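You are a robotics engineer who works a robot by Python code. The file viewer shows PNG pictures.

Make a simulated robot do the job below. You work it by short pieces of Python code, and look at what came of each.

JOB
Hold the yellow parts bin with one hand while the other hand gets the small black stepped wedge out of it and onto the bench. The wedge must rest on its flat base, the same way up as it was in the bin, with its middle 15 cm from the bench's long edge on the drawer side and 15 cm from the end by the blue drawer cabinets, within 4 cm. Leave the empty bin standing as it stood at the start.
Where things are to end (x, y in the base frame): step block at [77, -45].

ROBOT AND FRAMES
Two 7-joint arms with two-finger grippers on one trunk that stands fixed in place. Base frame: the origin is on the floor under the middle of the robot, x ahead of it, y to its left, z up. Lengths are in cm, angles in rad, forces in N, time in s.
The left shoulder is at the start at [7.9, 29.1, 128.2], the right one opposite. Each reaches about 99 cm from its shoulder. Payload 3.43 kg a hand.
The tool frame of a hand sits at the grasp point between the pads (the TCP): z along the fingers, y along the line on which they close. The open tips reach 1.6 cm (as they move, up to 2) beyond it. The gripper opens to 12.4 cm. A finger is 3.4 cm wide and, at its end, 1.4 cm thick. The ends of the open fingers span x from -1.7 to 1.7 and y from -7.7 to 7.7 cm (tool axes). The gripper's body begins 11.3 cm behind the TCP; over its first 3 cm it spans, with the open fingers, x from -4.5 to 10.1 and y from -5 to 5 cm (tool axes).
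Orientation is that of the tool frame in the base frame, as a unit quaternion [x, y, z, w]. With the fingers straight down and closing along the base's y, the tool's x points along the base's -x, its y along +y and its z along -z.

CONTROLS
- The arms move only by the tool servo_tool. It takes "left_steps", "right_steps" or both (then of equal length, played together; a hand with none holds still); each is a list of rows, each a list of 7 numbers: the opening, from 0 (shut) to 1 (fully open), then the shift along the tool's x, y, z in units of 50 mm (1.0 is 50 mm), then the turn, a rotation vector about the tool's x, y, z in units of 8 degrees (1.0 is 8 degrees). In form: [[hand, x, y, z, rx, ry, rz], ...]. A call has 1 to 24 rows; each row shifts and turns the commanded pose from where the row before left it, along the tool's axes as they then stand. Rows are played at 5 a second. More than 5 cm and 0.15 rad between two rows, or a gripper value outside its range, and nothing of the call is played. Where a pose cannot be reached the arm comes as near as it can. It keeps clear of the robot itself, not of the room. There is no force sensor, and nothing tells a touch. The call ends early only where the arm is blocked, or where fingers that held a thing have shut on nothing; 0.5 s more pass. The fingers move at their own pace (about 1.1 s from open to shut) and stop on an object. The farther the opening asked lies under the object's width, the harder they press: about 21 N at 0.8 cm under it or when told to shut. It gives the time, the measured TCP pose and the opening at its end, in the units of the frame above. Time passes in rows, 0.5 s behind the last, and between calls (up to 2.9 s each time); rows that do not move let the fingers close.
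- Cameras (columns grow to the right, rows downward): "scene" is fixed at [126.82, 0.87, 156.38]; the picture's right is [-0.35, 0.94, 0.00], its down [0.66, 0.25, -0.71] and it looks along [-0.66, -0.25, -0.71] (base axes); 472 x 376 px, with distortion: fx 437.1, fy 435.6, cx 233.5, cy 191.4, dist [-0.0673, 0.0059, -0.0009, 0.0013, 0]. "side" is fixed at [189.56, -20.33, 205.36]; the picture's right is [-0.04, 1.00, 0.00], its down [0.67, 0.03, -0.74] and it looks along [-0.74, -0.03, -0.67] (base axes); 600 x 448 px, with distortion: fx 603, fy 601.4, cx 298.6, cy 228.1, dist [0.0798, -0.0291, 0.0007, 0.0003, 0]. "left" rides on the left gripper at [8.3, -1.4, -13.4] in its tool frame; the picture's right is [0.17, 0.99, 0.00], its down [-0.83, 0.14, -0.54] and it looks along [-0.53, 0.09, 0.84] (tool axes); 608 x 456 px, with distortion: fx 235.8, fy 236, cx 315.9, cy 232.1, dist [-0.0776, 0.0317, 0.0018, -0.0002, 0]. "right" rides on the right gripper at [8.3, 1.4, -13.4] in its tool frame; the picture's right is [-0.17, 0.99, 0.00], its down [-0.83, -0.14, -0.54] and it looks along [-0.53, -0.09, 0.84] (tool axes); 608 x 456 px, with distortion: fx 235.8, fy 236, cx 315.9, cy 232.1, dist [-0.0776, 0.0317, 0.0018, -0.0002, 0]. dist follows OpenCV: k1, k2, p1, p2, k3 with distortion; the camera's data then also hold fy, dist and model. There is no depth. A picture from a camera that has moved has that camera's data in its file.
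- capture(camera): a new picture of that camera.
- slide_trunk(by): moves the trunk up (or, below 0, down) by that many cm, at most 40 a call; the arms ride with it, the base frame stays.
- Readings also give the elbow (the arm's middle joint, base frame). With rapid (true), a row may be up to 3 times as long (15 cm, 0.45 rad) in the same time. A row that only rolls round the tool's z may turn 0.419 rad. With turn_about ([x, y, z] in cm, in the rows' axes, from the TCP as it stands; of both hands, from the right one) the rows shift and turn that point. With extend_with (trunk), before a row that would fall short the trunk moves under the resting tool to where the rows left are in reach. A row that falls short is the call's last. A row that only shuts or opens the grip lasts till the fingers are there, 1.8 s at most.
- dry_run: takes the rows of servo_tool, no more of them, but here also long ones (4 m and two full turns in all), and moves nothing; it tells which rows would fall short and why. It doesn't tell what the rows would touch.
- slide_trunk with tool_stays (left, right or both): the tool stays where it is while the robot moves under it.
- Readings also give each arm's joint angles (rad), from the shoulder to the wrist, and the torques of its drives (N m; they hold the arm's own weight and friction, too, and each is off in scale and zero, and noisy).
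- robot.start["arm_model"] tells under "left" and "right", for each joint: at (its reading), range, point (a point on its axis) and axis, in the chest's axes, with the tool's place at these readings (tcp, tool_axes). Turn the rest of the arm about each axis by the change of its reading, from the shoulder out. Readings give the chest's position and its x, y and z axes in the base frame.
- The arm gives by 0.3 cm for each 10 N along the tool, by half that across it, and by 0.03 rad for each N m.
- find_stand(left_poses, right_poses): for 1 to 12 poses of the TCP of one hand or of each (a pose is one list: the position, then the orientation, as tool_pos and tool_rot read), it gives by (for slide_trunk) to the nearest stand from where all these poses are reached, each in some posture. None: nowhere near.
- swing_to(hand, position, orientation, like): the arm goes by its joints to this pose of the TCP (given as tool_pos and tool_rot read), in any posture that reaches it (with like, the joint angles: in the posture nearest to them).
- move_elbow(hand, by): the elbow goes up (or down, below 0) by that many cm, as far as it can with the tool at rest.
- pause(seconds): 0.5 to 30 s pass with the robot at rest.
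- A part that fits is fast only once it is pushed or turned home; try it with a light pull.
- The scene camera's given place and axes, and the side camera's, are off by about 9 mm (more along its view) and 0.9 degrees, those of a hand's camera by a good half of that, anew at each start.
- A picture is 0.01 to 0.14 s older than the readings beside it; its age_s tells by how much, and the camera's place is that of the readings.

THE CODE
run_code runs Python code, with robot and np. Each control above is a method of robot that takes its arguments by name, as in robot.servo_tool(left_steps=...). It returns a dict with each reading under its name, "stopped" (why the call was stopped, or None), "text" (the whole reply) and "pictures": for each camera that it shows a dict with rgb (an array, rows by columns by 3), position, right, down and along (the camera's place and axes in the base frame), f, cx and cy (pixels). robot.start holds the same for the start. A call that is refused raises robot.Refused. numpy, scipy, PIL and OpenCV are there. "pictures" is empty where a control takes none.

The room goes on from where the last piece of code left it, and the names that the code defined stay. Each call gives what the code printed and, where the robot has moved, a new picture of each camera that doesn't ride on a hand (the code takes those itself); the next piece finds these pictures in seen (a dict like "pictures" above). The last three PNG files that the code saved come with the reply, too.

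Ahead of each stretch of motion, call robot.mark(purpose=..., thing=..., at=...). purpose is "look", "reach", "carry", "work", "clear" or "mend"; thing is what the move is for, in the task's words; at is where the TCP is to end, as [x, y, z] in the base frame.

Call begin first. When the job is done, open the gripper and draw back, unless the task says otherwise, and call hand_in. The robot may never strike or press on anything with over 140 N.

Request:
begin()

```text
The code runs in /workdir/runs/start0.
time: 0.0
left_tool_pos: [43.39, 0.67, 114.69]
left_tool_rot: [0.0, 1.0, 0.0, -0.001]
left_grip_width: 12.41
left_joint angles: [2.714, 0.079, -1.724, 1.873, -1.265, 0.585, -2.876]
left_joint torques: [19.21, 5.06, 6.84, -2.45, -0.09, 0.11, -0.11]
left_elbow: [39.16, 28.69, 151.04]
right_tool_pos: [54.04, -46.04, 112.69]
right_tool_rot: [0.001, 1.0, 0.0, 0.0]
right_grip_width: 12.38
right_joint angles: [-0.159, 2.337, 0.644, 1.738, -1.293, 0.545, 2.297]
right_joint torques: [18.28, 9.78, 12.63, -4.23, -0.02, -0.18, 0.06]
right_elbow: [27.23, -55.54, 148.77]
trunk travel left (down, up): [-43.8, 15.2]
chest position: [6.1, 0.01, 129.23]
chest axes: [[0.8796, -0.0004, -0.4757], [0.0004, 1.0, 0.0], [0.4757, -0.0002, 0.8796]]
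at 0 s; pictures: scene, side
```

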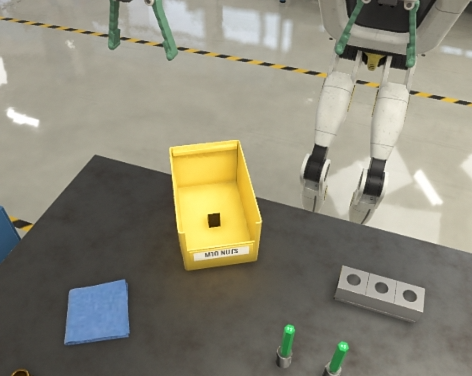

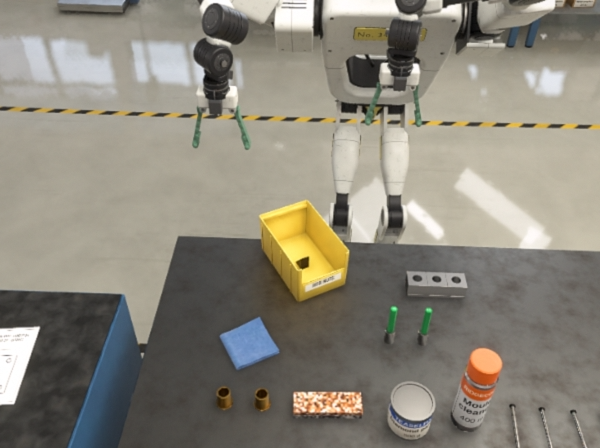

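```python
from PIL import Image
import cv2, json
print(robot.start.keys())
print(json.dumps(robot.start['arm_model'],default=lambda a: np.round(a,3).tolist()))
P={}
for c in ['scene','side','left','right']:
    r=robot.capture(camera=c); P[c]=r['pictures'][c]
    print(c,{k:v for k,v in P[c].items() if k!='rgb'})
def save(p,name,box=None,s=2):
    im=Image.fromarray(p['rgb'] if isinstance(p,dict) else p)
    if box: im=im.crop(box)
    im=im.resize((int(im.width*s),int(im.height*s)),Image.BICUBIC); im.save(name)
save(P['left'],'left.png'); save(P['right'],'right.png'); save(P['scene'],'scene.png',(150,120,290,290),6)
```

```text
dict_keys(['stopped', 'text', 'time', 'left_tool_pos', 'left_tool_rot', 'left_grip_width', 'left_joint angles', 'left_joint torques', 'left_elbow', 'right_tool_pos', 'right_tool_rot', 'right_grip_width', 'right_joint angles', 'right_joint torques', 'right_elbow', 'trunk travel left (down, up)', 'chest position', 'chest axes', 'pictures', 'arm_model'])
{"left": {"at": [2.71346, 0.07784, -1.72421, 1.87344, -1.26519, 0.58399, -2.8756], "range": [[-1.15192, 2.96706], [-0.40143, 2.56563], [-2.56563, 2.56563], [0.03491, 2.51327], [-1.46608, 1.46608], [-2.00713, 2.00713], [-3.00197, 3.00197]], "point": [[2.0, 21.6, 0.0], [2.0, 29.1, 0.0], [6.78, 29.99, 10.47], [18.48, 28.92, 34.92], [21.0, 1.72, 30.44], [27.94, 0.56, 26.58], [30.56, 0.56, 21.74]], "axis": [[0.0, -1.0, 0.0], [-0.9097, 0.0, 0.4152], [-0.414, -0.0777, -0.907], [0.8941, 0.1523, -0.4212], [-0.4461, 0.2195, -0.8677], [0.2312, 0.9648, 0.1252], [-0.4754, -0.0002, 0.8798]], "slides": [false, false, false, false, false, false, false], "tcp": [39.59, 0.57, 5.03], "tool_axes": [[-0.8798, 0.0, -0.4754], [-0.0001, 1.0, 0.0002], [0.4754, 0.0002, -0.8798]]}, "right": {"at": [-0.15935, 2.33787, 0.64385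, 1.73887, -1.29277, 0.54489, 2.29685], "range": [[-1.15192, 2.96706], [-0.40143, 2.56563], [-2.56563, 2.56563], [0.03491, 2.51327], [-1.46608, 1.46608], [-2.00713, 2.00713], [-3.00197, 3.00197]], "point": [[2.0, -21.61, 0.0], [2.0, -29.1, 0.0], [3.27, -37.41, 7.91], [8.99, -55.46, 27.33], [32.56, -42.91, 34.63], [38.25, -46.03, 29.91], [40.87, -46.03, 25.07]], "axis": [[0.0, -1.0, 0.0], [-0.9873, 0.0, 0.1587], [0.1101, -0.72, 0.6852], [-0.5013, 0.5551, 0.6638], [0.2522, -0.6401, 0.7257], [0.6584, 0.6631, 0.3561], [0.4758, -0.0001, -0.8796]], "slides": [false, false, false, false, false, false, false], "tcp": [49.91, -46.03, 8.36], "tool_axes": [[-0.8796, 0.0011, -0.4758], [0.001, 1.0, 0.0005], [0.4758, -0.0001, -0.8796]]}}
scene {'position': array([126.82,   0.87, 156.38]), 'right': array([-0.3491,  0.9371,  0.    ]), 'down': array([ 0.6622,  0.2467, -0.7076]), 'along': array([-0.6631, -0.247 , -0.7066]), 'f': 437.1, 'cx': 233.5, 'cy': 191.4, 'fy': 435.6, 'dist': array([-0.0673,  0.0059, -0.0009,  0.0013,  0.    ]), 'model': 'radial', 'age_s': 0.055}
side {'position': array([189.56, -20.33, 205.36]), 'right': array([-0.042 ,  0.9991,  0.    ]), 'down': array([ 0.6693,  0.0282, -0.7425]), 'along': array([-0.7418, -0.0312, -0.6699]), 'f': 603.0, 'cx': 298.6, 'cy': 228.1, 'fy': 601.4, 'dist': array([ 0.0798, -0.0291,  0.0007,  0.0003,  0.    ]), 'model': 'radial', 'age_s': 0.05}
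left {'position': array([ 34.97,  -0.8 , 128.07]), 'right': array([-1.651e-01,  9.862e-01, -6.000e-04]), 'down': array([0.8314, 0.1395, 0.5378]), 'along': array([ 0.5305,  0.0883, -0.8431]), 'f': 235.8, 'cx': 315.9, 'cy': 232.1, 'fy': 236.0, 'dist': array([-0.0776,  0.0317,  0.0018, -0.0002,  0.    ]), 'model': 'radial', 'age_s': 0.041}
right {'position': array([ 45.78, -44.51, 126.17]), 'right': array([1.675e-01, 9.859e-01, 8.000e-04]), 'down': array([ 0.8303, -0.1414,  0.5391]), 'along': array([ 0.5316, -0.0896, -0.8422]), 'f': 235.8, 'cx': 315.9, 'cy': 232.1, 'fy': 236.0, 'dist': array([-0.0776,  0.0317,  0.0018, -0.0002,  0.    ]), 'model': 'radial', 'age_s': 0.045}
at 0 s; pictures: left.png, right.png, scene.png
```

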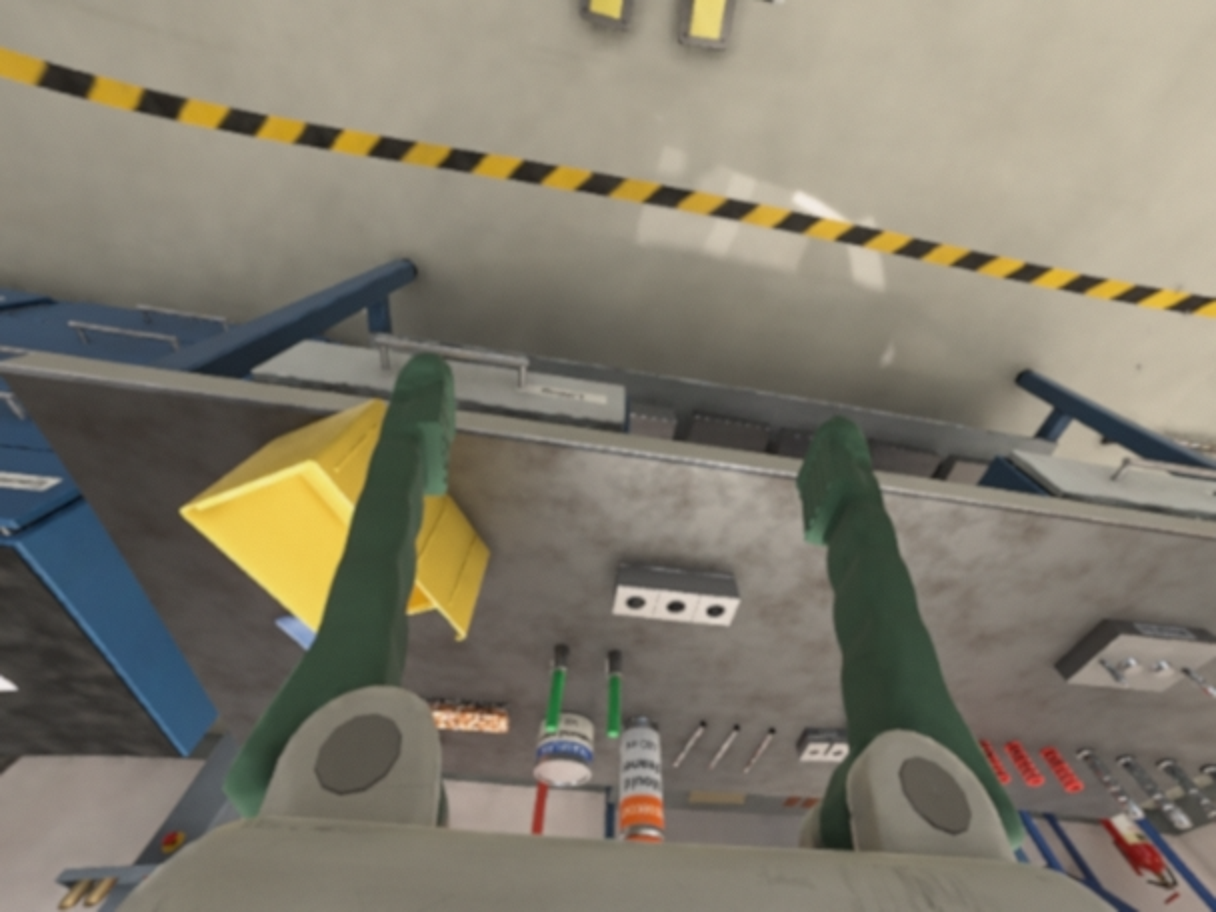

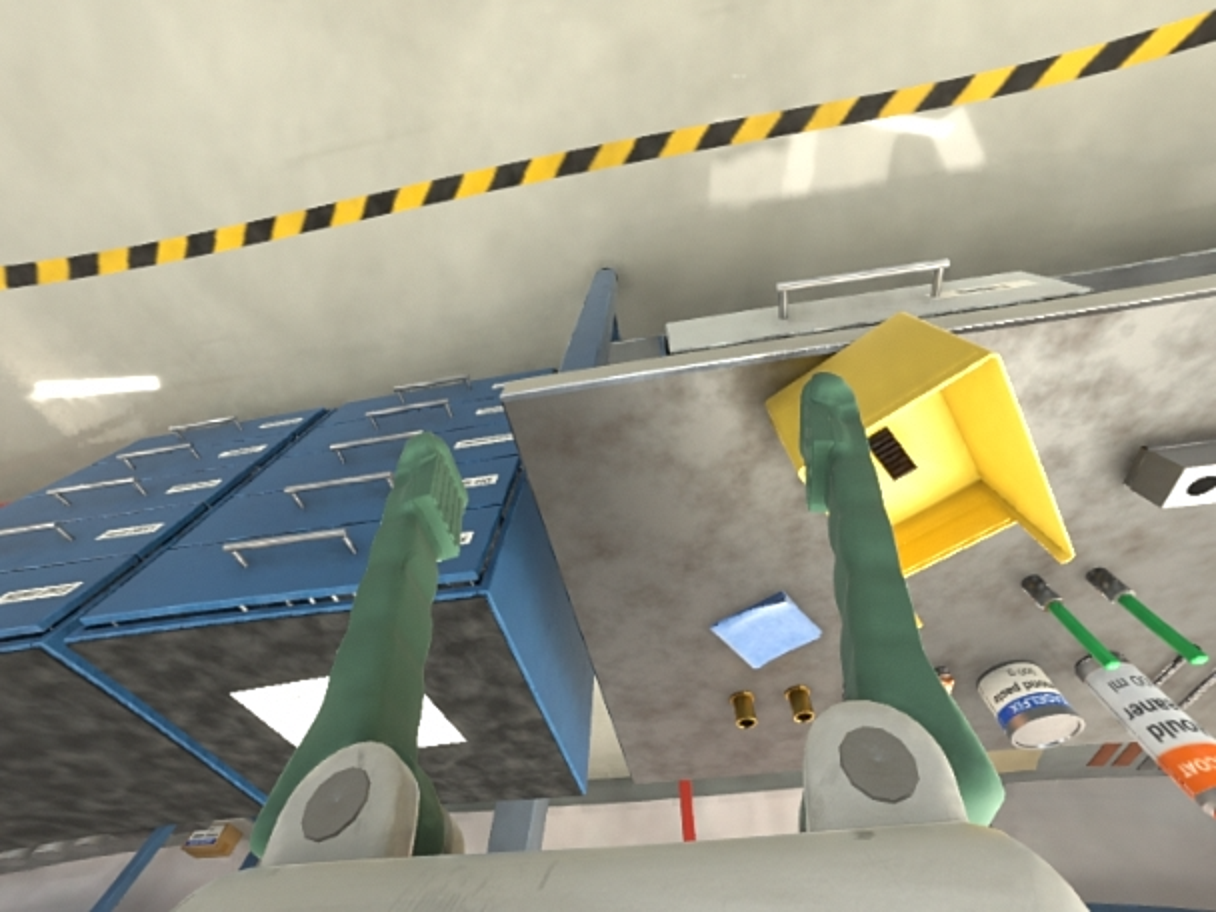

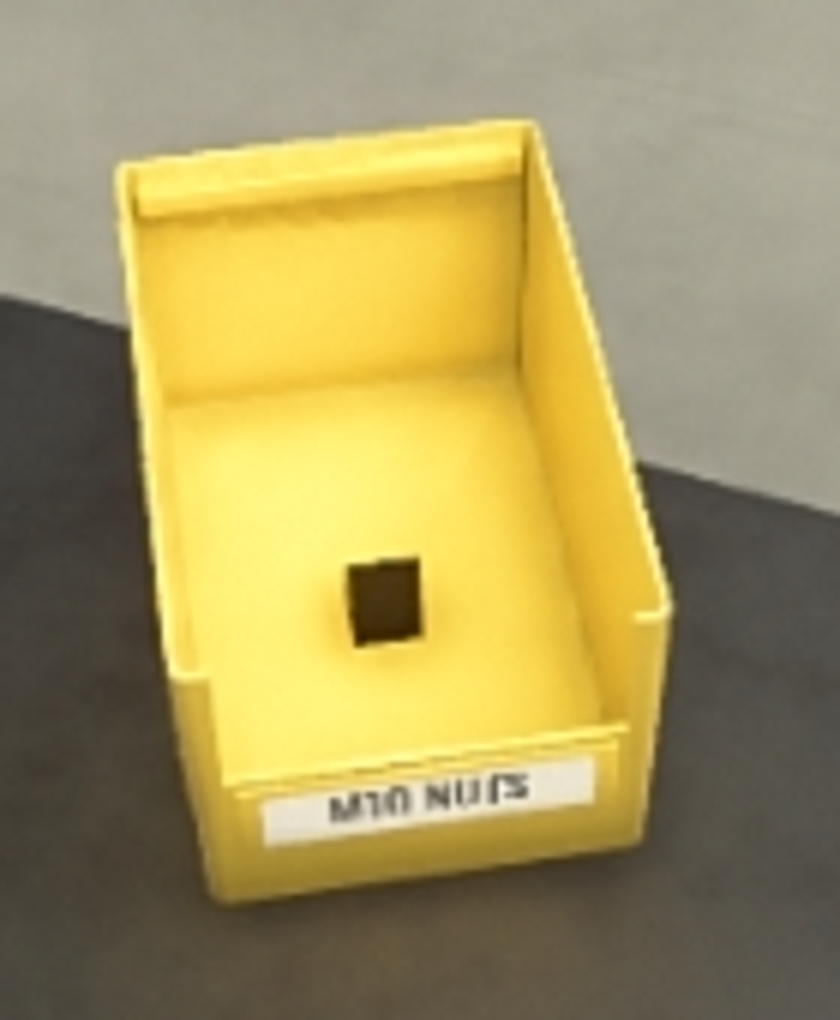

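```python
save(P['side'],'side.png',(240,185,370,315),8); save(P['right'],'right.png',(370,140,550,300),6); save(P['left'],'left.png',(80,180,260,330),6)
```

```text
at 0 s; pictures: side.png, right.png, left.png
```

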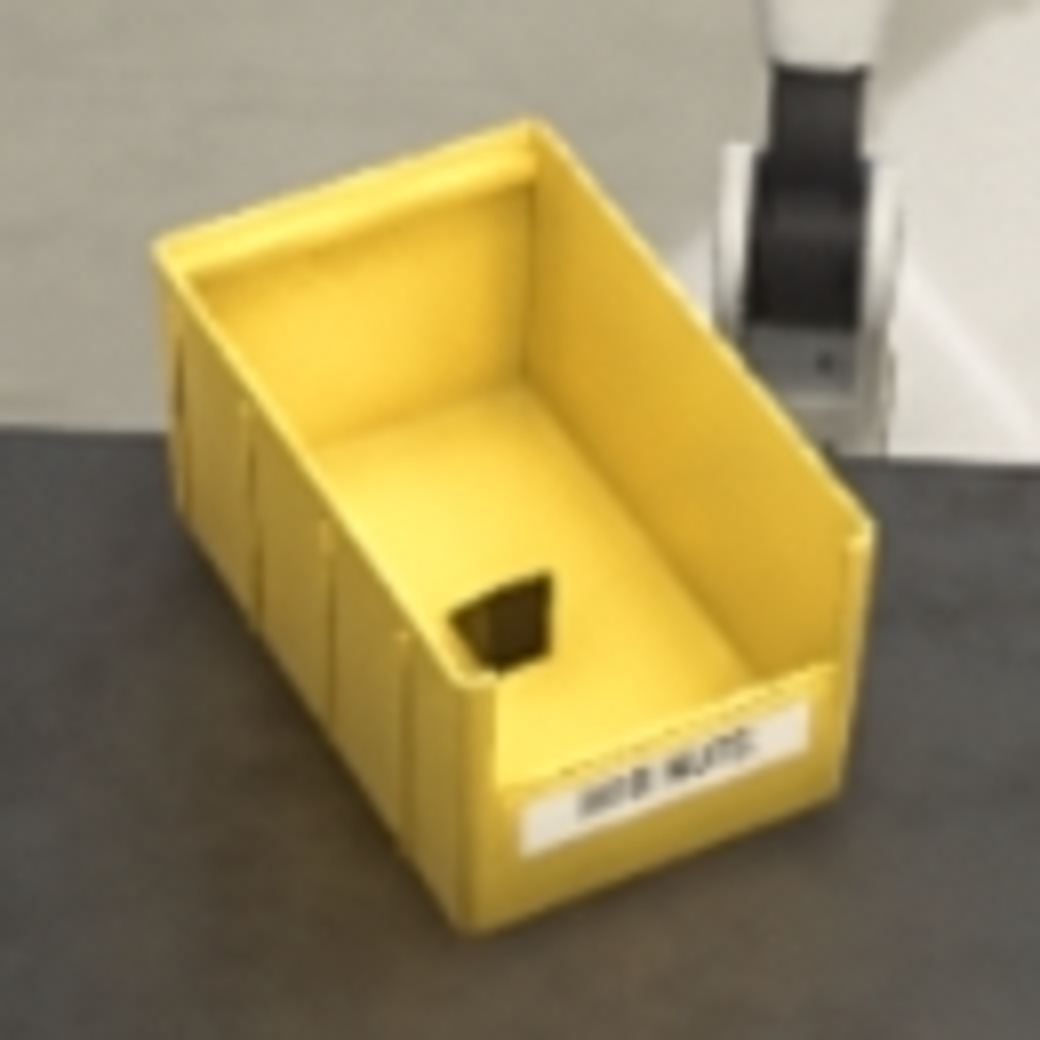

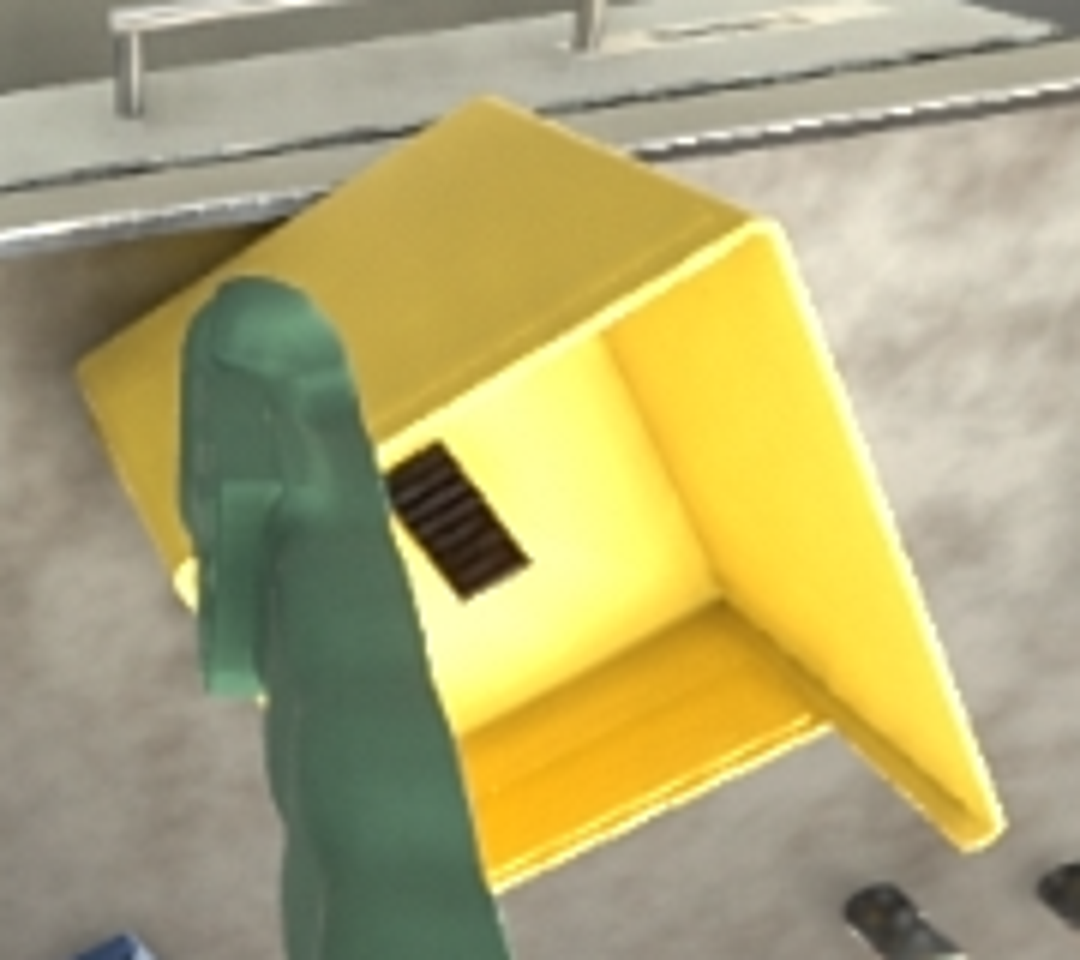

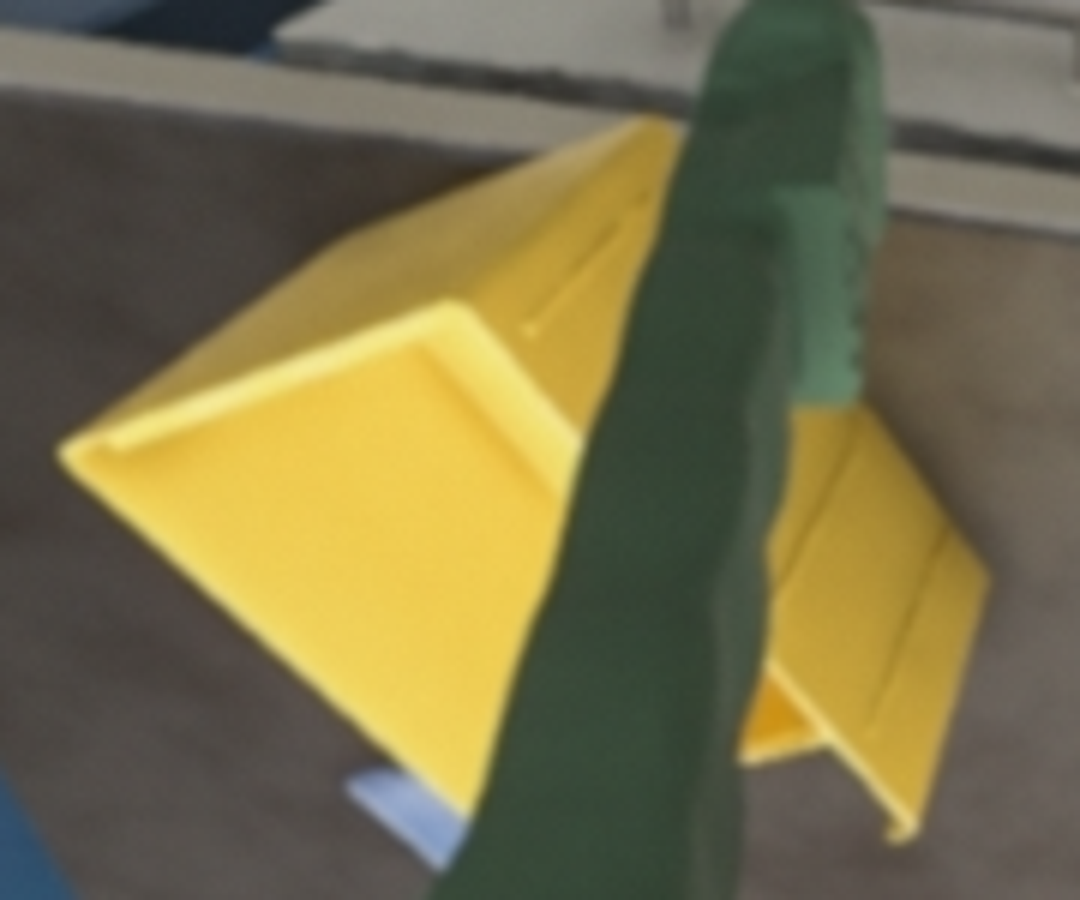

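```python
from scipy.spatial.transform import Rotation as Rot, Slerp
from scipy.optimize import least_squares
np.set_printoptions(precision=2,suppress=True)
def K(p): return np.array([[p['f'],0,p['cx']],[0,p['fy'],p['cy']],[0,0,1.]])
def RM(p): return np.array([p['right'],p['down'],p['along']],float)
def ray(p,uv):
    n=cv2.undistortPointsIter(np.array([[uv]],float),K(p),np.array(p['dist'],float),None,None,(3,100,1e-9))[0,0]
    d=RM(p).T@np.array([n[0],n[1],1]); return np.array(p['position'],float),d/np.linalg.norm(d)
def proj(p,X):
    X=np.atleast_2d(np.array(X,float)); c=(X-p['position'])@RM(p).T
    return cv2.projectPoints(c,np.zeros(3),np.zeros(3),K(p),np.array(p['dist'],float))[0][:,0]
def tri(obs):
    A=np.zeros((3,3));b=np.zeros(3);rs=[ray(p,uv) for p,uv in obs]
    for o,d in rs:
        M=np.eye(3)-np.outer(d,d);A+=M;b+=M@o
    X=np.linalg.solve(A,b); return X,[np.linalg.norm(np.cross(X-o,d)) for o,d in rs]
def onz(p,uv,z):
    o,d=ray(p,uv); return o+d*(z-o[2])/d[2]
cr={'scene':(150,120,6),'side':(240,185,8),'right':(370,140,6),'left':(80,180,6)}
def c2(c,uv): x,y,s=cr[c]; return (x+uv[0]/s-.5,y+uv[1]/s-.5)
pts={'A':dict(scene=(118,165),side=(155,248),left=(58,455),right=(172,580)),
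'B':dict(scene=(537,122),side=(535,118),right=(772,220),left=(457,300)),
'C':dict(scene=(672,610),side=(875,525),right=(1005,830),left=(917,835)),
'D':dict(scene=(170,680),side=(460,687)),
'E':dict(scene=(218,905),side=(468,940)),
'F':dict(scene=(642,845),side=(838,800),left=(990,575)),
'G':dict(right=(485,95),left=(655,118)),
'H':dict(right=(77,370),side=(180,515),left=(335,245)),
'w1':dict(scene=(347,565),side=(490,595),right=(466,600)),
'w2':dict(scene=(418,558),side=(553,570),right=(530,563))}
obs={k:{c:c2(c,uv) for c,uv in v.items()} for k,v in pts.items()}
obs['corner']=dict(scene=(96,154),side=(178,236),right=(251,199))
for k,v in obs.items():
    X,e=tri([(P[c],uv) for c,uv in v.items()]); print(k,X,np.array(e))
save(P['side'],'side.png',None,2); save(P['scene'],'scene.png',None,3)
```

```text
A [ 65.59 -36.08  98.08] [0.89 0.44 0.94 0.48]
B [ 58.27 -23.33  98.11] [0.84 0.4  0.68 1.05]
C [ 78.14 -11.88  97.97] [0.72 0.37 0.63 1.01]
D [ 84.45 -25.31  96.66] [0.42 0.42]
E [ 83.51 -25.22  83.75] [0.56 0.56]
F [ 77.5  -12.39  84.92] [0.94 0.73 0.74]
G [ 59.23 -23.11  84.98] [0.65 0.65]
H [ 66.05 -35.6   85.36] [0.72 0.4  0.65]
w1 [ 73.86 -24.56  90.66] [0.68 0.72 0.15]
w2 [ 72.73 -22.55  90.67] [0.66 0.63 0.08]
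corner [ 61.74 -60.09  86.31] [0.8  0.9  0.66]
at 0 s; pictures: side.png, scene.png
```

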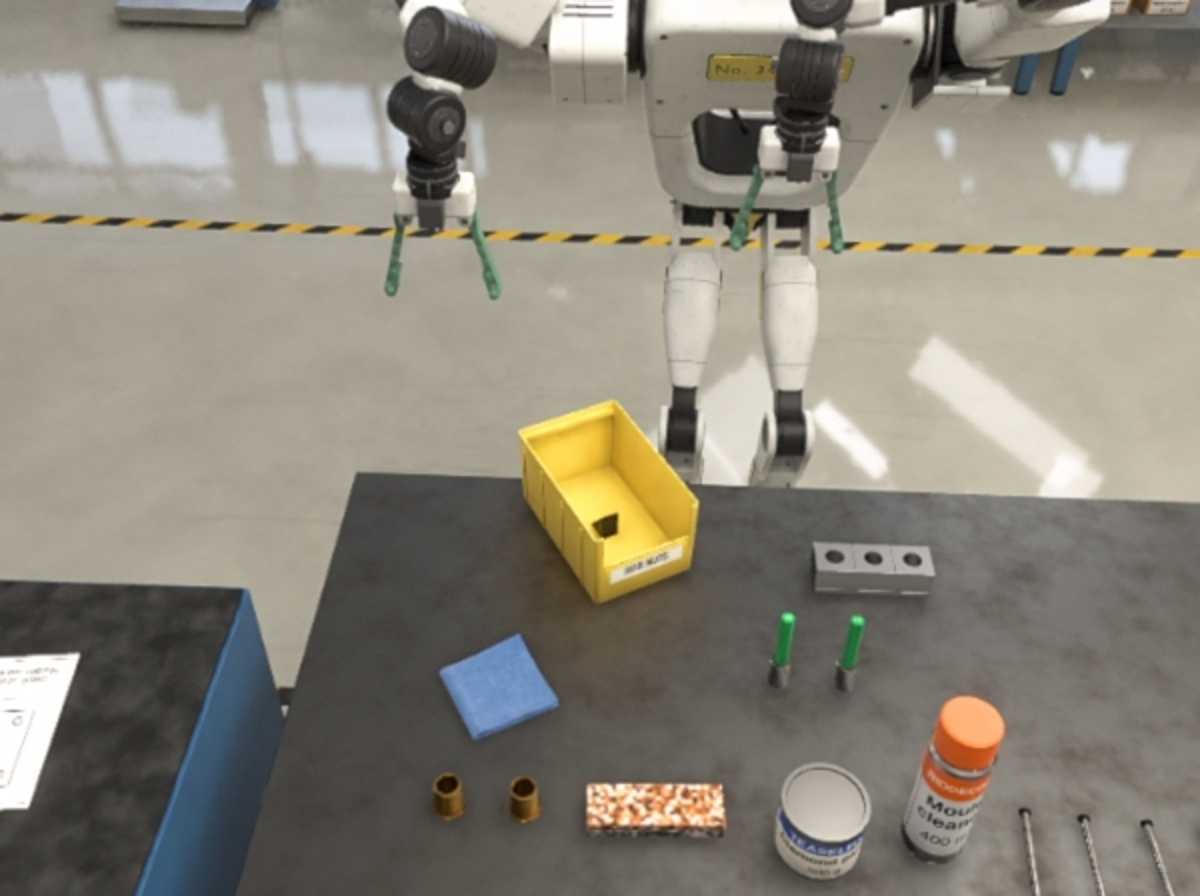

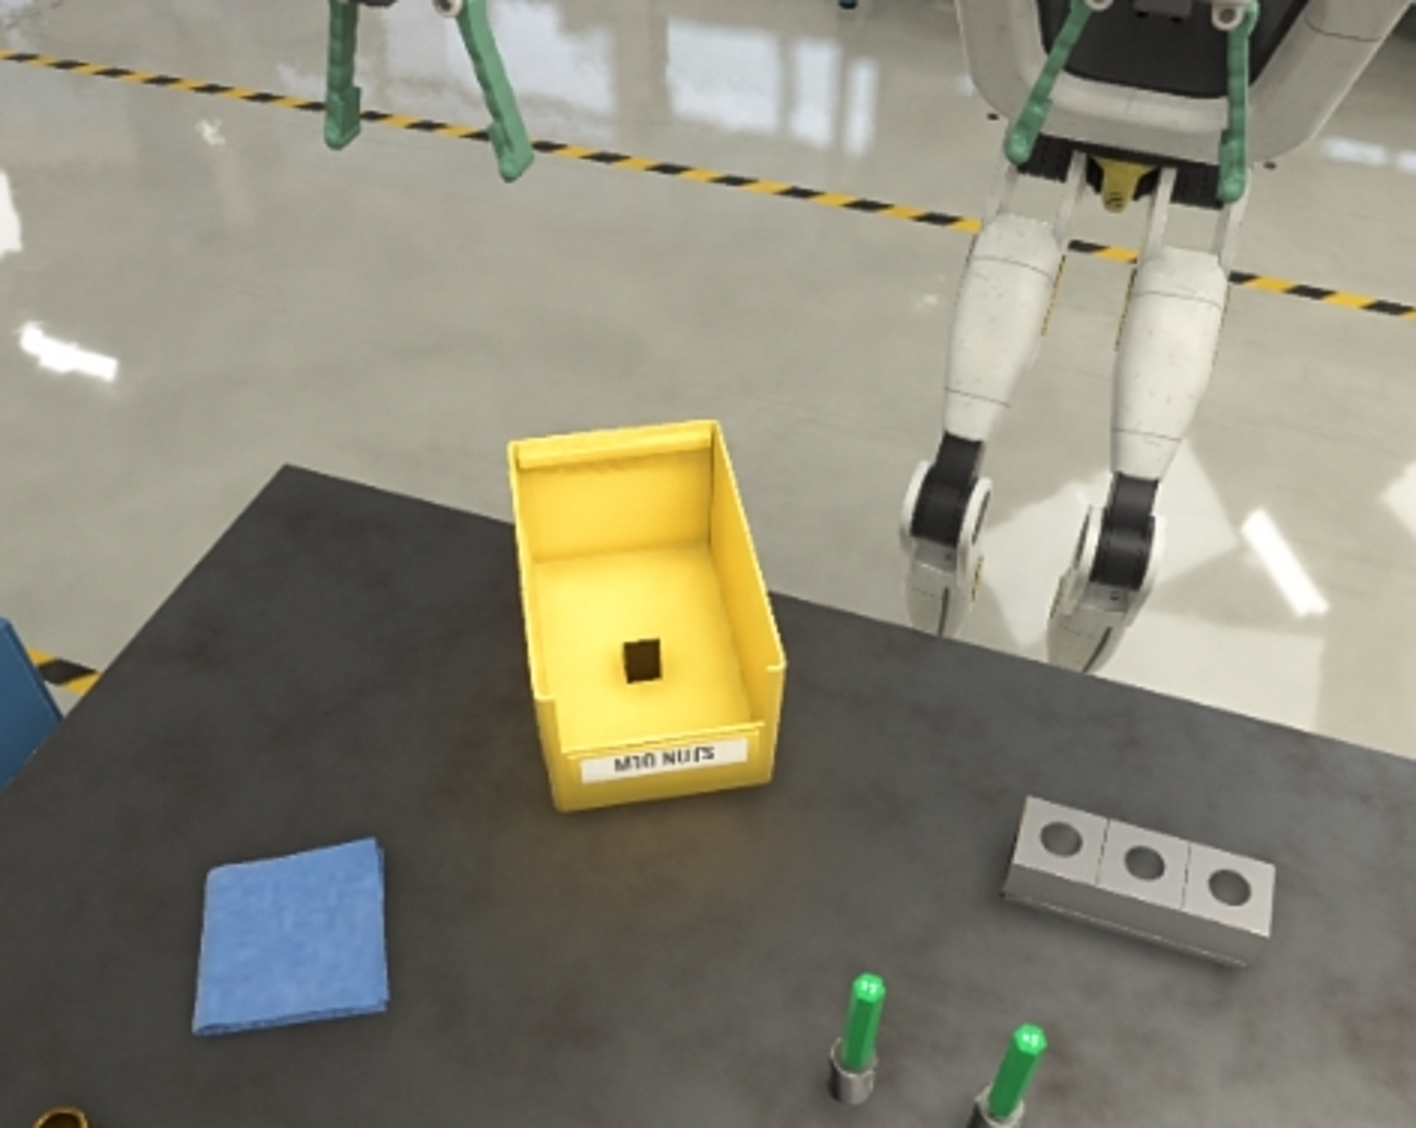

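```python
sc={'scene':3,'side':2,'right':2,'left':2}
more={'p1':dict(scene=(869,987),side=(787,619),right=(1111,663),left=(552,728)),
'p2':dict(scene=(1029,1038),side=(857,623),right=(1199,657),left=(614,733)),
'h1':dict(scene=(1061,838),side=(835,556),left=(636,602),right=(1203,486)),
'h2':dict(scene=(1144,862),side=(873,558),left=(676,606)),
'h3':dict(scene=(1229,887),side=(912,560),left=(716,610)),
'c2':dict(scene=(386,1005),side=(558,704),right=(822,633)),
'c3':dict(scene=(195,1029),side=(475,737),right=(757,668)),
'c4':dict(scene=(209,870),side=(440,669),right=(711,629)),
'b1':dict(side=(448,783),right=(746,722)),
'b2':dict(side=(524,786),right=(804,716)),
}
for k,v in more.items(): obs[k]={c:(uv[0]/sc[c]-.5,uv[1]/sc[c]-.5) for c,uv in v.items()}
obs['corner']=dict(scene=(285/3-.5,463/3-.5),side=(357/2-.5,472/2-.5),right=(502/2-.5,399/2-.5))
tips=[([54.04,-46.04-6.95,111.3],dict(scene=(338,145),side=(390,294))),([54.04,-46.04+6.95,111.3],dict(scene=(511,178),side=(495,297))),
([43.39,.67-6.95,113.3],dict(scene=(1017,162),side=(736,249))),([43.39,.67+6.95,113.3],dict(scene=(1229,198),side=(838,252)))]
cams=['scene','side','left','right']; names=list(obs)
def adj(p,d):
    q=dict(p); R=RM(p); R2=Rot.from_rotvec(d[3:]).as_matrix()@R
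    q['position']=p['position']+R.T@d[:3]; q['right'],q['down'],q['along']=R2; return q
X0=np.array([tri([(P[c],uv) for c,uv in obs[k].items()])[0] for k in names])
def res(x):
    D=x[:24].reshape(4,6);X=x[24:].reshape(-1,3);Q={c:adj(P[c],D[i]) for i,c in enumerate(cams)};r=[]
    for i,c in enumerate(cams):
        s=1 if i<2 else .55
        r+=list(D[i,:3]/(np.array([.5,.5,.8])*s))+list(D[i,3:]/(np.radians(.55)*s))
    for k,Xk in zip(names,X):
        for c,uv in obs[k].items(): r+=list((proj(Q[c],Xk)[0]-uv)/.6)
    for T,v in tips:
        for c,uv in v.items(): r+=list((proj(Q[c],T)[0]-(np.array(uv)/sc[c]-.5))/1.2)
    g=dict(zip(names,X))
    for a,b in ['AB','BC','CD','EF','FG','GH',('H','corner'),('h1','h3'),('p1','p2')]: r.append((g[a][2]-g[b][2])/.2)
    return np.array(r)
s=least_squares(res,np.r_[np.zeros(24),X0.ravel()],loss='soft_l1')
D=s.x[:24].reshape(4,6);print(D[:,:3],np.degrees(D[:,3:]),np.sqrt(np.mean(s.fun**2)))
G=dict(zip(names,s.x[24:].reshape(-1,3)))
for k in G: print(k,G[k])
Dc=dict(zip(cams,D)); Q={c:adj(P[c],Dc[c]) for c in cams}
```

```text
[[ 0.24  0.07 -0.6 ]
 [ 0.3  -0.1   0.8 ]
 [-0.01  0.12  0.12]
 [ 0.14 -0.7  -0.45]] [[ 0.95 -0.43 -0.28]
 [ 0.09 -0.26  0.29]
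 [ 0.2  -0.17 -0.34]
 [-0.53  0.12  0.26]] 0.5815804009342871
A [ 65.48 -35.4   97.26]
B [ 58.13 -22.52  97.3 ]
C [ 78.19 -11.1   97.28]
D [ 85.69 -23.99  97.24]
E [ 85.05 -23.78  84.76]
F [ 78.06 -11.56  84.76]
G [ 58.6  -22.78  84.95]
H [ 65.59 -34.98  84.93]
w1 [ 73.53 -23.61  89.3 ]
w2 [ 72.39 -21.6   89.27]
corner [ 61.15 -59.81  84.79]
p1 [96.1  -1.13 96.45]
p2 [96.08  6.89 96.45]
h1 [79.09  7.   89.26]
h2 [79.05 11.99 89.21]
h3 [79.09 17.02 89.19]
c2 [101.01 -27.73  84.97]
c3 [106.49 -37.05  85.54]
c4 [ 97.01 -42.57  85.38]
b1 [114.77 -38.98  88.65]
b2 [114.79 -30.59  88.64]
at 0 s; pictures: none, as the robot has not moved
```

```python
C0=np.mean([G[k] for k in 'ABCD'],0);C0[2]=0
u=(G['C']+G['D']-G['A']-G['B']);u[2]=0;u/=np.linalg.norm(u);Z=np.array([0,0,1.]);v=np.cross(Z,u)
print(C0,u,np.degrees(np.arctan2(u[1],u[0])))
def B(a,b,z): return C0+a*u+b*v+z*Z
def toB(X): X=np.array(X)-C0; return np.array([X@u,X@v,X@Z])
for c,uv,z in [('scene',(355,647),85.2),('scene',(424,636),85.2),('side',(550,655),85.2),('side',(449,615),85.6),('right',(440,440),85.2),('right',(385,475),85.2)]:
    print(c,toB(onz(Q[c],c2(c,uv),z)))
print(toB(G['w1']),toB(G['w2']))
def frame(z,y):
    z=np.array(z,float);z/=np.linalg.norm(z);y=y-z*(y@z);y/=np.linalg.norm(y);return Rot.from_matrix(np.c_[np.cross(y,z),y,z])
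def tilt(d,deg): t=np.radians(deg); return -Z*np.cos(t)+d*np.sin(t)
def pose(p,R): return [float(a) for a in np.r_[p,R.as_quat()]]
for nm,sg in [('cam back',1),('cam front',-1)]:
  for t in [-25,-15,0,15]:
    R=frame(tilt(u,t),sg*v)
    r=robot.find_stand(right_poses=[pose(B(0,0,87.3),R),pose(B(0,0,103),R),pose([77,-45,87],R)]); print(nm,t,r['text'])
for nm,p,R in [('back',B(-11.2,2,95.3),frame(tilt(-v,40),u)),('left',B(-5,7.3,95.3),frame(tilt(u,40),v)),('leftfront',B(9,7.3,95.3),frame(tilt(u,-20),v))]:
    print(nm,robot.find_stand(left_poses=[pose(p,R)])['text'])
save(P['side'],'side.png',(170,0,450,160),5)
```

```text
[ 71.87 -23.25   0.  ] [0.87 0.49 0.  ] 29.552889832533385
scene [ 1.47 -1.17 85.2 ]
scene [ 1.37  1.3  85.2 ]
side [ 1.32  1.29 85.2 ]
side [-1.63 -1.12 85.6 ]
right [-1.56  1.21 85.2 ]
right [-1.48 -0.82 85.2 ]
[ 1.26 -1.12 89.3 ] [ 1.26  1.18 89.27]
cam back -25 by: None
cam back -15 by: None
cam back 0 by: -20.0
cam back 15 by: -20.0
cam front -25 by: None
cam front -15 by: None
cam front 0 by: -20.0
cam front 15 by: -20.0
back by: -10.0
left by: None
leftfront by: None
at 0 s; pictures: scene, side, side.png
```

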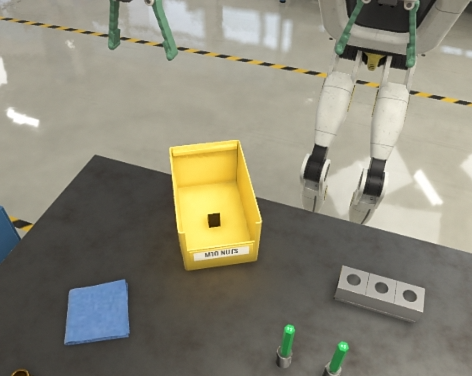

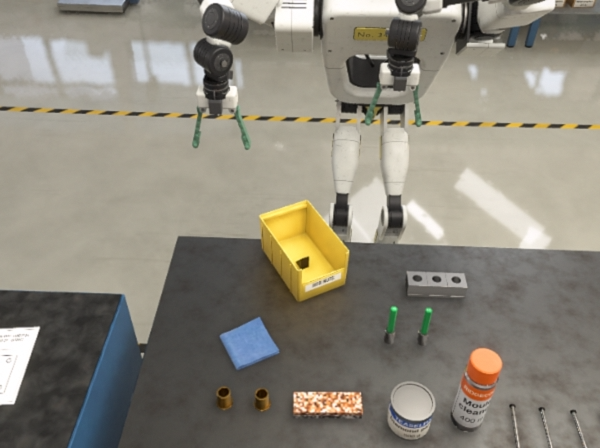

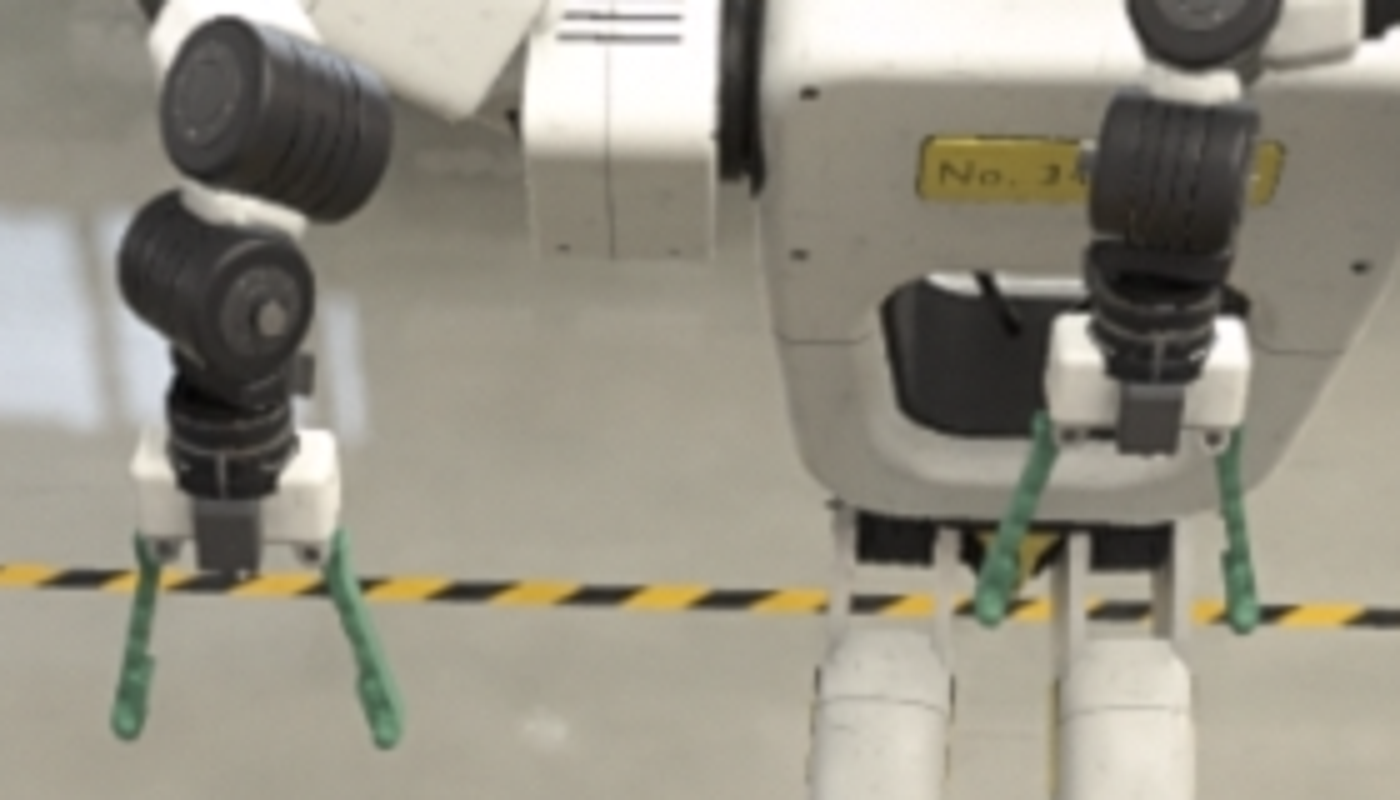

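```python
RL=frame(tilt(-v,38),u); print(RL.as_matrix()[:,0],v)
RL=frame(tilt(-v,38),u) if RL.as_matrix()[:,0]@v>0 else frame(tilt(-v,38),-u)
pL=B(-11,2,95.4); zL=RL.as_matrix()[:,2]
RR=frame(-Z,-v)
for t in [0,5,10]:
  R=frame(tilt(u,t),-v)
  for yaw in [0,-30]:
    Rp=Rot.from_euler('z',yaw,degrees=True)*R
    print(t,yaw,robot.find_stand(left_poses=[pose(pL,RL),pose(pL-10*zL,RL)],right_poses=[pose(B(0,0,87.3),R),pose(B(0,0,104),R),pose([77,-42,103],Rp),pose([77,-45,87],Rp)])['text'])
def rows_to(p0,R0,wps,g):
    rows=[];p,R=np.array(p0,float),R0
    for i,(q,S) in enumerate(wps):
        d=R.inv().apply(q-p)/5; r=np.degrees((R.inv()*S).as_rotvec())/8
        rows.append([float(g[i] if np.ndim(g) else g),*map(float,d),*map(float,r)]); p,R=np.array(q,float),S
    return rows
st=robot.start
pl0,Rl0=np.array(st['left_tool_pos']),Rot.from_quat(st['left_tool_rot'])
pr0,Rr0=np.array(st['right_tool_pos']),Rot.from_quat(st['right_tool_rot'])
print(robot.dry_run(left_steps=rows_to(pl0,Rl0,[(pL-10*zL,RL),(pL,RL)],.4))['text'])
pre=B(0,0,105)
w=[(pr0+(pre-pr0)*s,Rot.from_euler('z',209.55*s,degrees=True)*Rr0) for s in (.25,.5,.75,1)]
print(robot.dry_run(right_steps=rows_to(pr0,Rr0,w+[(B(0,0,87.3),RR),(pre,RR),(np.array([77,-43,103.]),RR),(np.array([77,-45,87.]),RR)],.4))['text'])
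```

```text
[-0.39  0.69 -0.62] [-0.49  0.87  0.  ]
0 0 by: -10.0
0 -30 by: -10.0
5 0 by: -10.0
5 -30 by: -10.0
10 0 by: -10.0
10 -30 by: -10.0
left hand would fall short: row 1, 2 (row 1: the arm would meet the robot's body; short by 20.2 cm and 0.855 rad; another posture of the arm reaches the last pose; with extend_with the robot looks for a place from which the rows are in reach)
right hand would fall short: row 3, 4, 5, 6, 7, 8 (row 3: joint 2, 5 at its end (1 is at the shoulder); short by 6.0 cm and 0.716 rad; another posture of the arm reaches the last pose; with extend_with the robot looks for a place from which the rows are in reach)
at 0 s; pictures: scene, side
```

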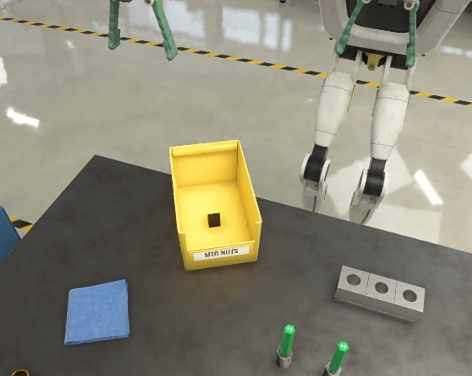

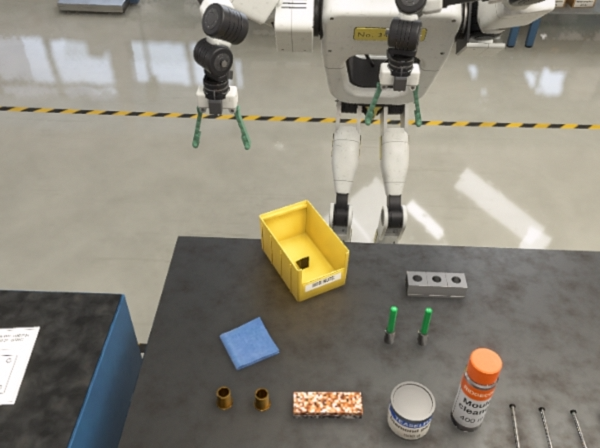

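```python
AM=robot.start['arm_model']
def chest(r): return np.array(r['chest position']),np.array(r['chest axes']).T
def fk(h,q,ch):
    m=AM[h];R=np.eye(3);t=np.zeros(3);pts=[];axs=[]
    for i in range(7):
        a=np.array(m['axis'][i]);a=a/np.linalg.norm(a);p=np.array(m['point'][i])
        pts.append(R@p+t);axs.append(R@a)
        Ri=cv2.Rodrigues(a*(q[i]-m['at'][i]))[0]
        t=t+R@(p-Ri@p);R=R@Ri
    pts.append(R@np.array(m['tcp'])+t)
    return np.array(pts)@ch[1].T+ch[0], ch[1]@R@np.array(m['tool_axes']).T
ch0=chest(st)
for h in ['left','right']:
    p,R=fk(h,st[h+'_joint angles'],ch0);print(p,R)
def ik(h,p,R,ch,q0,w=0.02):
    rg=np.array(AM[h]['range']);Rm=R.as_matrix()
    def f(q):
        a,b=fk(h,q,ch);return np.r_[a[-1]-p,30*cv2.Rodrigues(b@Rm.T)[0].ravel(),w*(q-q0)]
    s=least_squares(f,np.clip(q0,rg[:,0]+1e-3,rg[:,1]-1e-3),bounds=(rg[:,0],rg[:,1]),max_nfev=60)
    return s.x,np.linalg.norm(s.fun[:6]),np.min(np.minimum(s.x-rg[:,0],rg[:,1]-s.x))
rng=np.random.default_rng(0)
def sols(h,p,R,ch,n=14):
    rg=np.array(AM[h]['range']);out=[]
    for i in range(n):
        q0=np.array(st[h+'_joint angles']) if i==0 else rng.uniform(rg[:,0],rg[:,1])
        q,e,m=ik(h,p,R,ch,q0)
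        if e<.1 or i==0: print('  ',q,round(e,2),round(m,2),'elbow',fk(h,q,ch)[0][3]);out.append(q)
    return out
ch1=(ch0[0]+[3,0,-12],ch0[1])
print('L');sols('left',pL,RL,ch1)
print('L flip');sols('left',pL,RL*Rot.from_euler('z',np.pi),ch1)
print('R');sols('right',B(0,0,87.3),RR,ch1)
print('R up');sols('right',B(0,0,104),RR,ch1)
```

```text
[[  7.87  21.61 128.28]
 [  7.87  29.11 128.28]
 [ 17.05  30.01 135.22]
 [ 38.97  28.96 151.17]
 [ 39.07   1.75 146.06]
 [ 43.35   0.59 139.37]
 [ 43.35   0.58 133.87]
 [ 43.33   0.57 114.87]] [[-1. -0. -0.]
 [-0.  1. -0.]
 [ 0. -0. -1.]]
[[  7.85 -21.6  128.28]
 [  7.85 -29.09 128.28]
 [ 12.72 -37.41 134.63]
 [ 26.97 -55.48 148.98]
 [ 51.19 -42.97 144.22]
 [ 53.95 -46.09 137.37]
 [ 53.96 -46.08 131.86]
 [ 53.98 -46.07 112.86]] [[-1.  0.  0.]
 [ 0.  1.  0.]
 [-0.  0. -1.]]
L
   [ 2.97 -0.4  -2.46  1.6   0.09  0.15 -3.  ] 15.19 0.0 elbow [ 34.34  12.2  141.86]
   [ 2.25 -0.22 -1.67  1.3  -0.9  -0.1   2.07] 0.0 0.19 elbow [ 47.19  17.72 122.76]
   [ 2.04 -0.22 -1.36  1.24 -1.13 -0.32  1.85] 0.0 0.18 elbow [ 47.68  17.46 116.11]
   [ 2.   -0.23 -1.29  1.23 -1.17 -0.38  1.81] 0.0 0.17 elbow [ 47.56  17.18 114.68]
L flip
   [ 2.23 -0.21 -1.64  1.3  -0.92 -0.12 -1.1 ] 0.0 0.19 elbow [ 47.3   17.76 122.19]
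   [ 1.79 -0.31 -0.95  1.16 -1.36 -0.69 -1.54] 0.0 0.09 elbow [ 45.82  14.76 108.28]
   [ 2.51 -0.28 -2.03  1.36 -0.55  0.09 -0.77] 0.0 0.12 elbow [ 44.14  15.58 130.48]
   [ 2.67 -0.38 -2.27  1.39 -0.27  0.16 -0.55] 0.0 0.02 elbow [ 40.77  12.63 134.32]
R
   [-1.15  2.57  2.57  0.03 -1.47 -0.48  3.  ] 35.68 0.0 elbow [ 44.17 -48.6  116.42]
   [ 2.33  0.28 -2.06  1.14 -1.3   0.4  -1.24] 0.0 0.17 elbow [ 47.63 -37.19 124.76]
   [ 2.48 -0.4   2.43  1.23  1.02  0.58  0.23] 0.0 0.0 elbow [ 44.99 -16.05 128.72]
   [ 2.24  0.31 -1.85  1.08 -1.45  0.25 -1.32] 0.0 0.02 elbow [ 48.03 -37.8  121.98]
   [ 2.36  0.27 -2.13  1.16 -1.24  0.45 -1.2 ] 0.0 0.23 elbow [ 47.47 -36.87 125.7 ]
R up
   [-0.71  2.57  0.25  0.63 -1.47  1.86  3.  ] 43.86 0.0 elbow [ 42.46 -49.39 125.18]
   [ 2.62  0.17 -2.21  1.   -1.46  0.73 -1.39] 0.0 0.01 elbow [ 44.55 -33.08 134.69]
   [ 2.64 -0.33  2.3   0.99  1.46  0.73  0.56] 0.0 0.0 elbow [ 43.22 -18.74 134.6 ]
   [ 2.76  0.11 -2.54  1.17 -1.02  0.95 -1.11] 0.0 0.02 elbow [ 42.12 -31.58 138.78]
   [ 2.61  0.17 -2.19  0.99 -1.47  0.72 -1.4 ] 0.0 0.0 elbow [ 44.61 -33.11 134.56]
   [ 2.61  0.17 -2.2   0.99 -1.46  0.72 -1.4 ] 0.0 0.0 elbow [ 44.61 -33.11 134.57]
   [ 2.64  0.16 -2.26  1.02 -1.4   0.77 -1.36] 0.0 0.07 elbow [ 44.21 -32.92 135.33]
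at 0 s; pictures: none, as the robot has not moved
```

```python
import time
Rh=frame([1,0,0],np.array([0,1.,0]))
t0=time.time()
for z in [128,115,100,88]:
    print(z,[(x,robot.find_stand(right_poses=[pose([x,-29,z],Rh)])['by']) for x in [96,100,104,108,112,116,120,124]],time.time()-t0)
```

```text
128 [(96, -10.0), (100, -10.0), (104, None), (108, None), (112, None), (116, None), (120, None), (124, None)] 1.2974441051483154
115 [(96, -30.0), (100, -30.0), (104, -30.0), (108, None), (112, None), (116, None), (120, None), (124, None)] 2.6914784908294678
100 [(96, -30.0), (100, -40.0), (104, -40.0), (108, -40.0), (112, None), (116, None), (120, None), (124, None)] 4.242866277694702
88 [(96, -30.0), (100, -40.0), (104, -40.0), (108, -40.0), (112, -40.0), (116, None), (120, None), (124, None)] 5.590332269668579
at 0 s; pictures: scene, side
```

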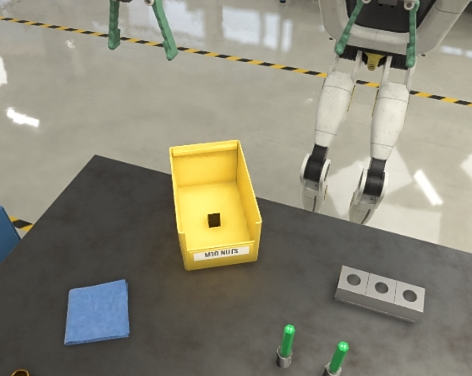

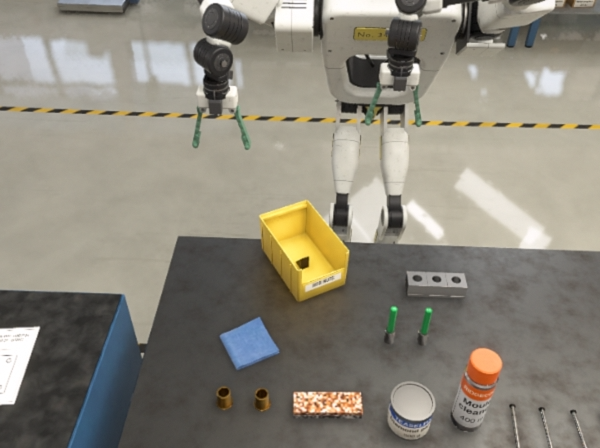

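```python
for z in [150,143,136,128,123,118,113,108,103,98,93,88,83]:
    lo,hi=80,120;by=None
    for i in range(8):
        x=(lo+hi)/2;b=robot.find_stand(right_poses=[pose([x,-29,z],Rh)])['by']
        if b is None: hi=x
        else: lo=x;by=b
    print(z,round(lo,1),by)
```

```text
150 99.5 0.0
143 101.4 0.0
136 102.5 0.0
128 103.9 -10.0
123 105.2 -20.0
118 106.7 -30.0
113 108.0 -30.0
108 109.5 -40.0
103 110.8 -40.0
98 111.7 -40.0
93 112.3 -40.0
88 112.5 -40.0
83 112.3 -40.0
at 0 s; pictures: scene, side
```

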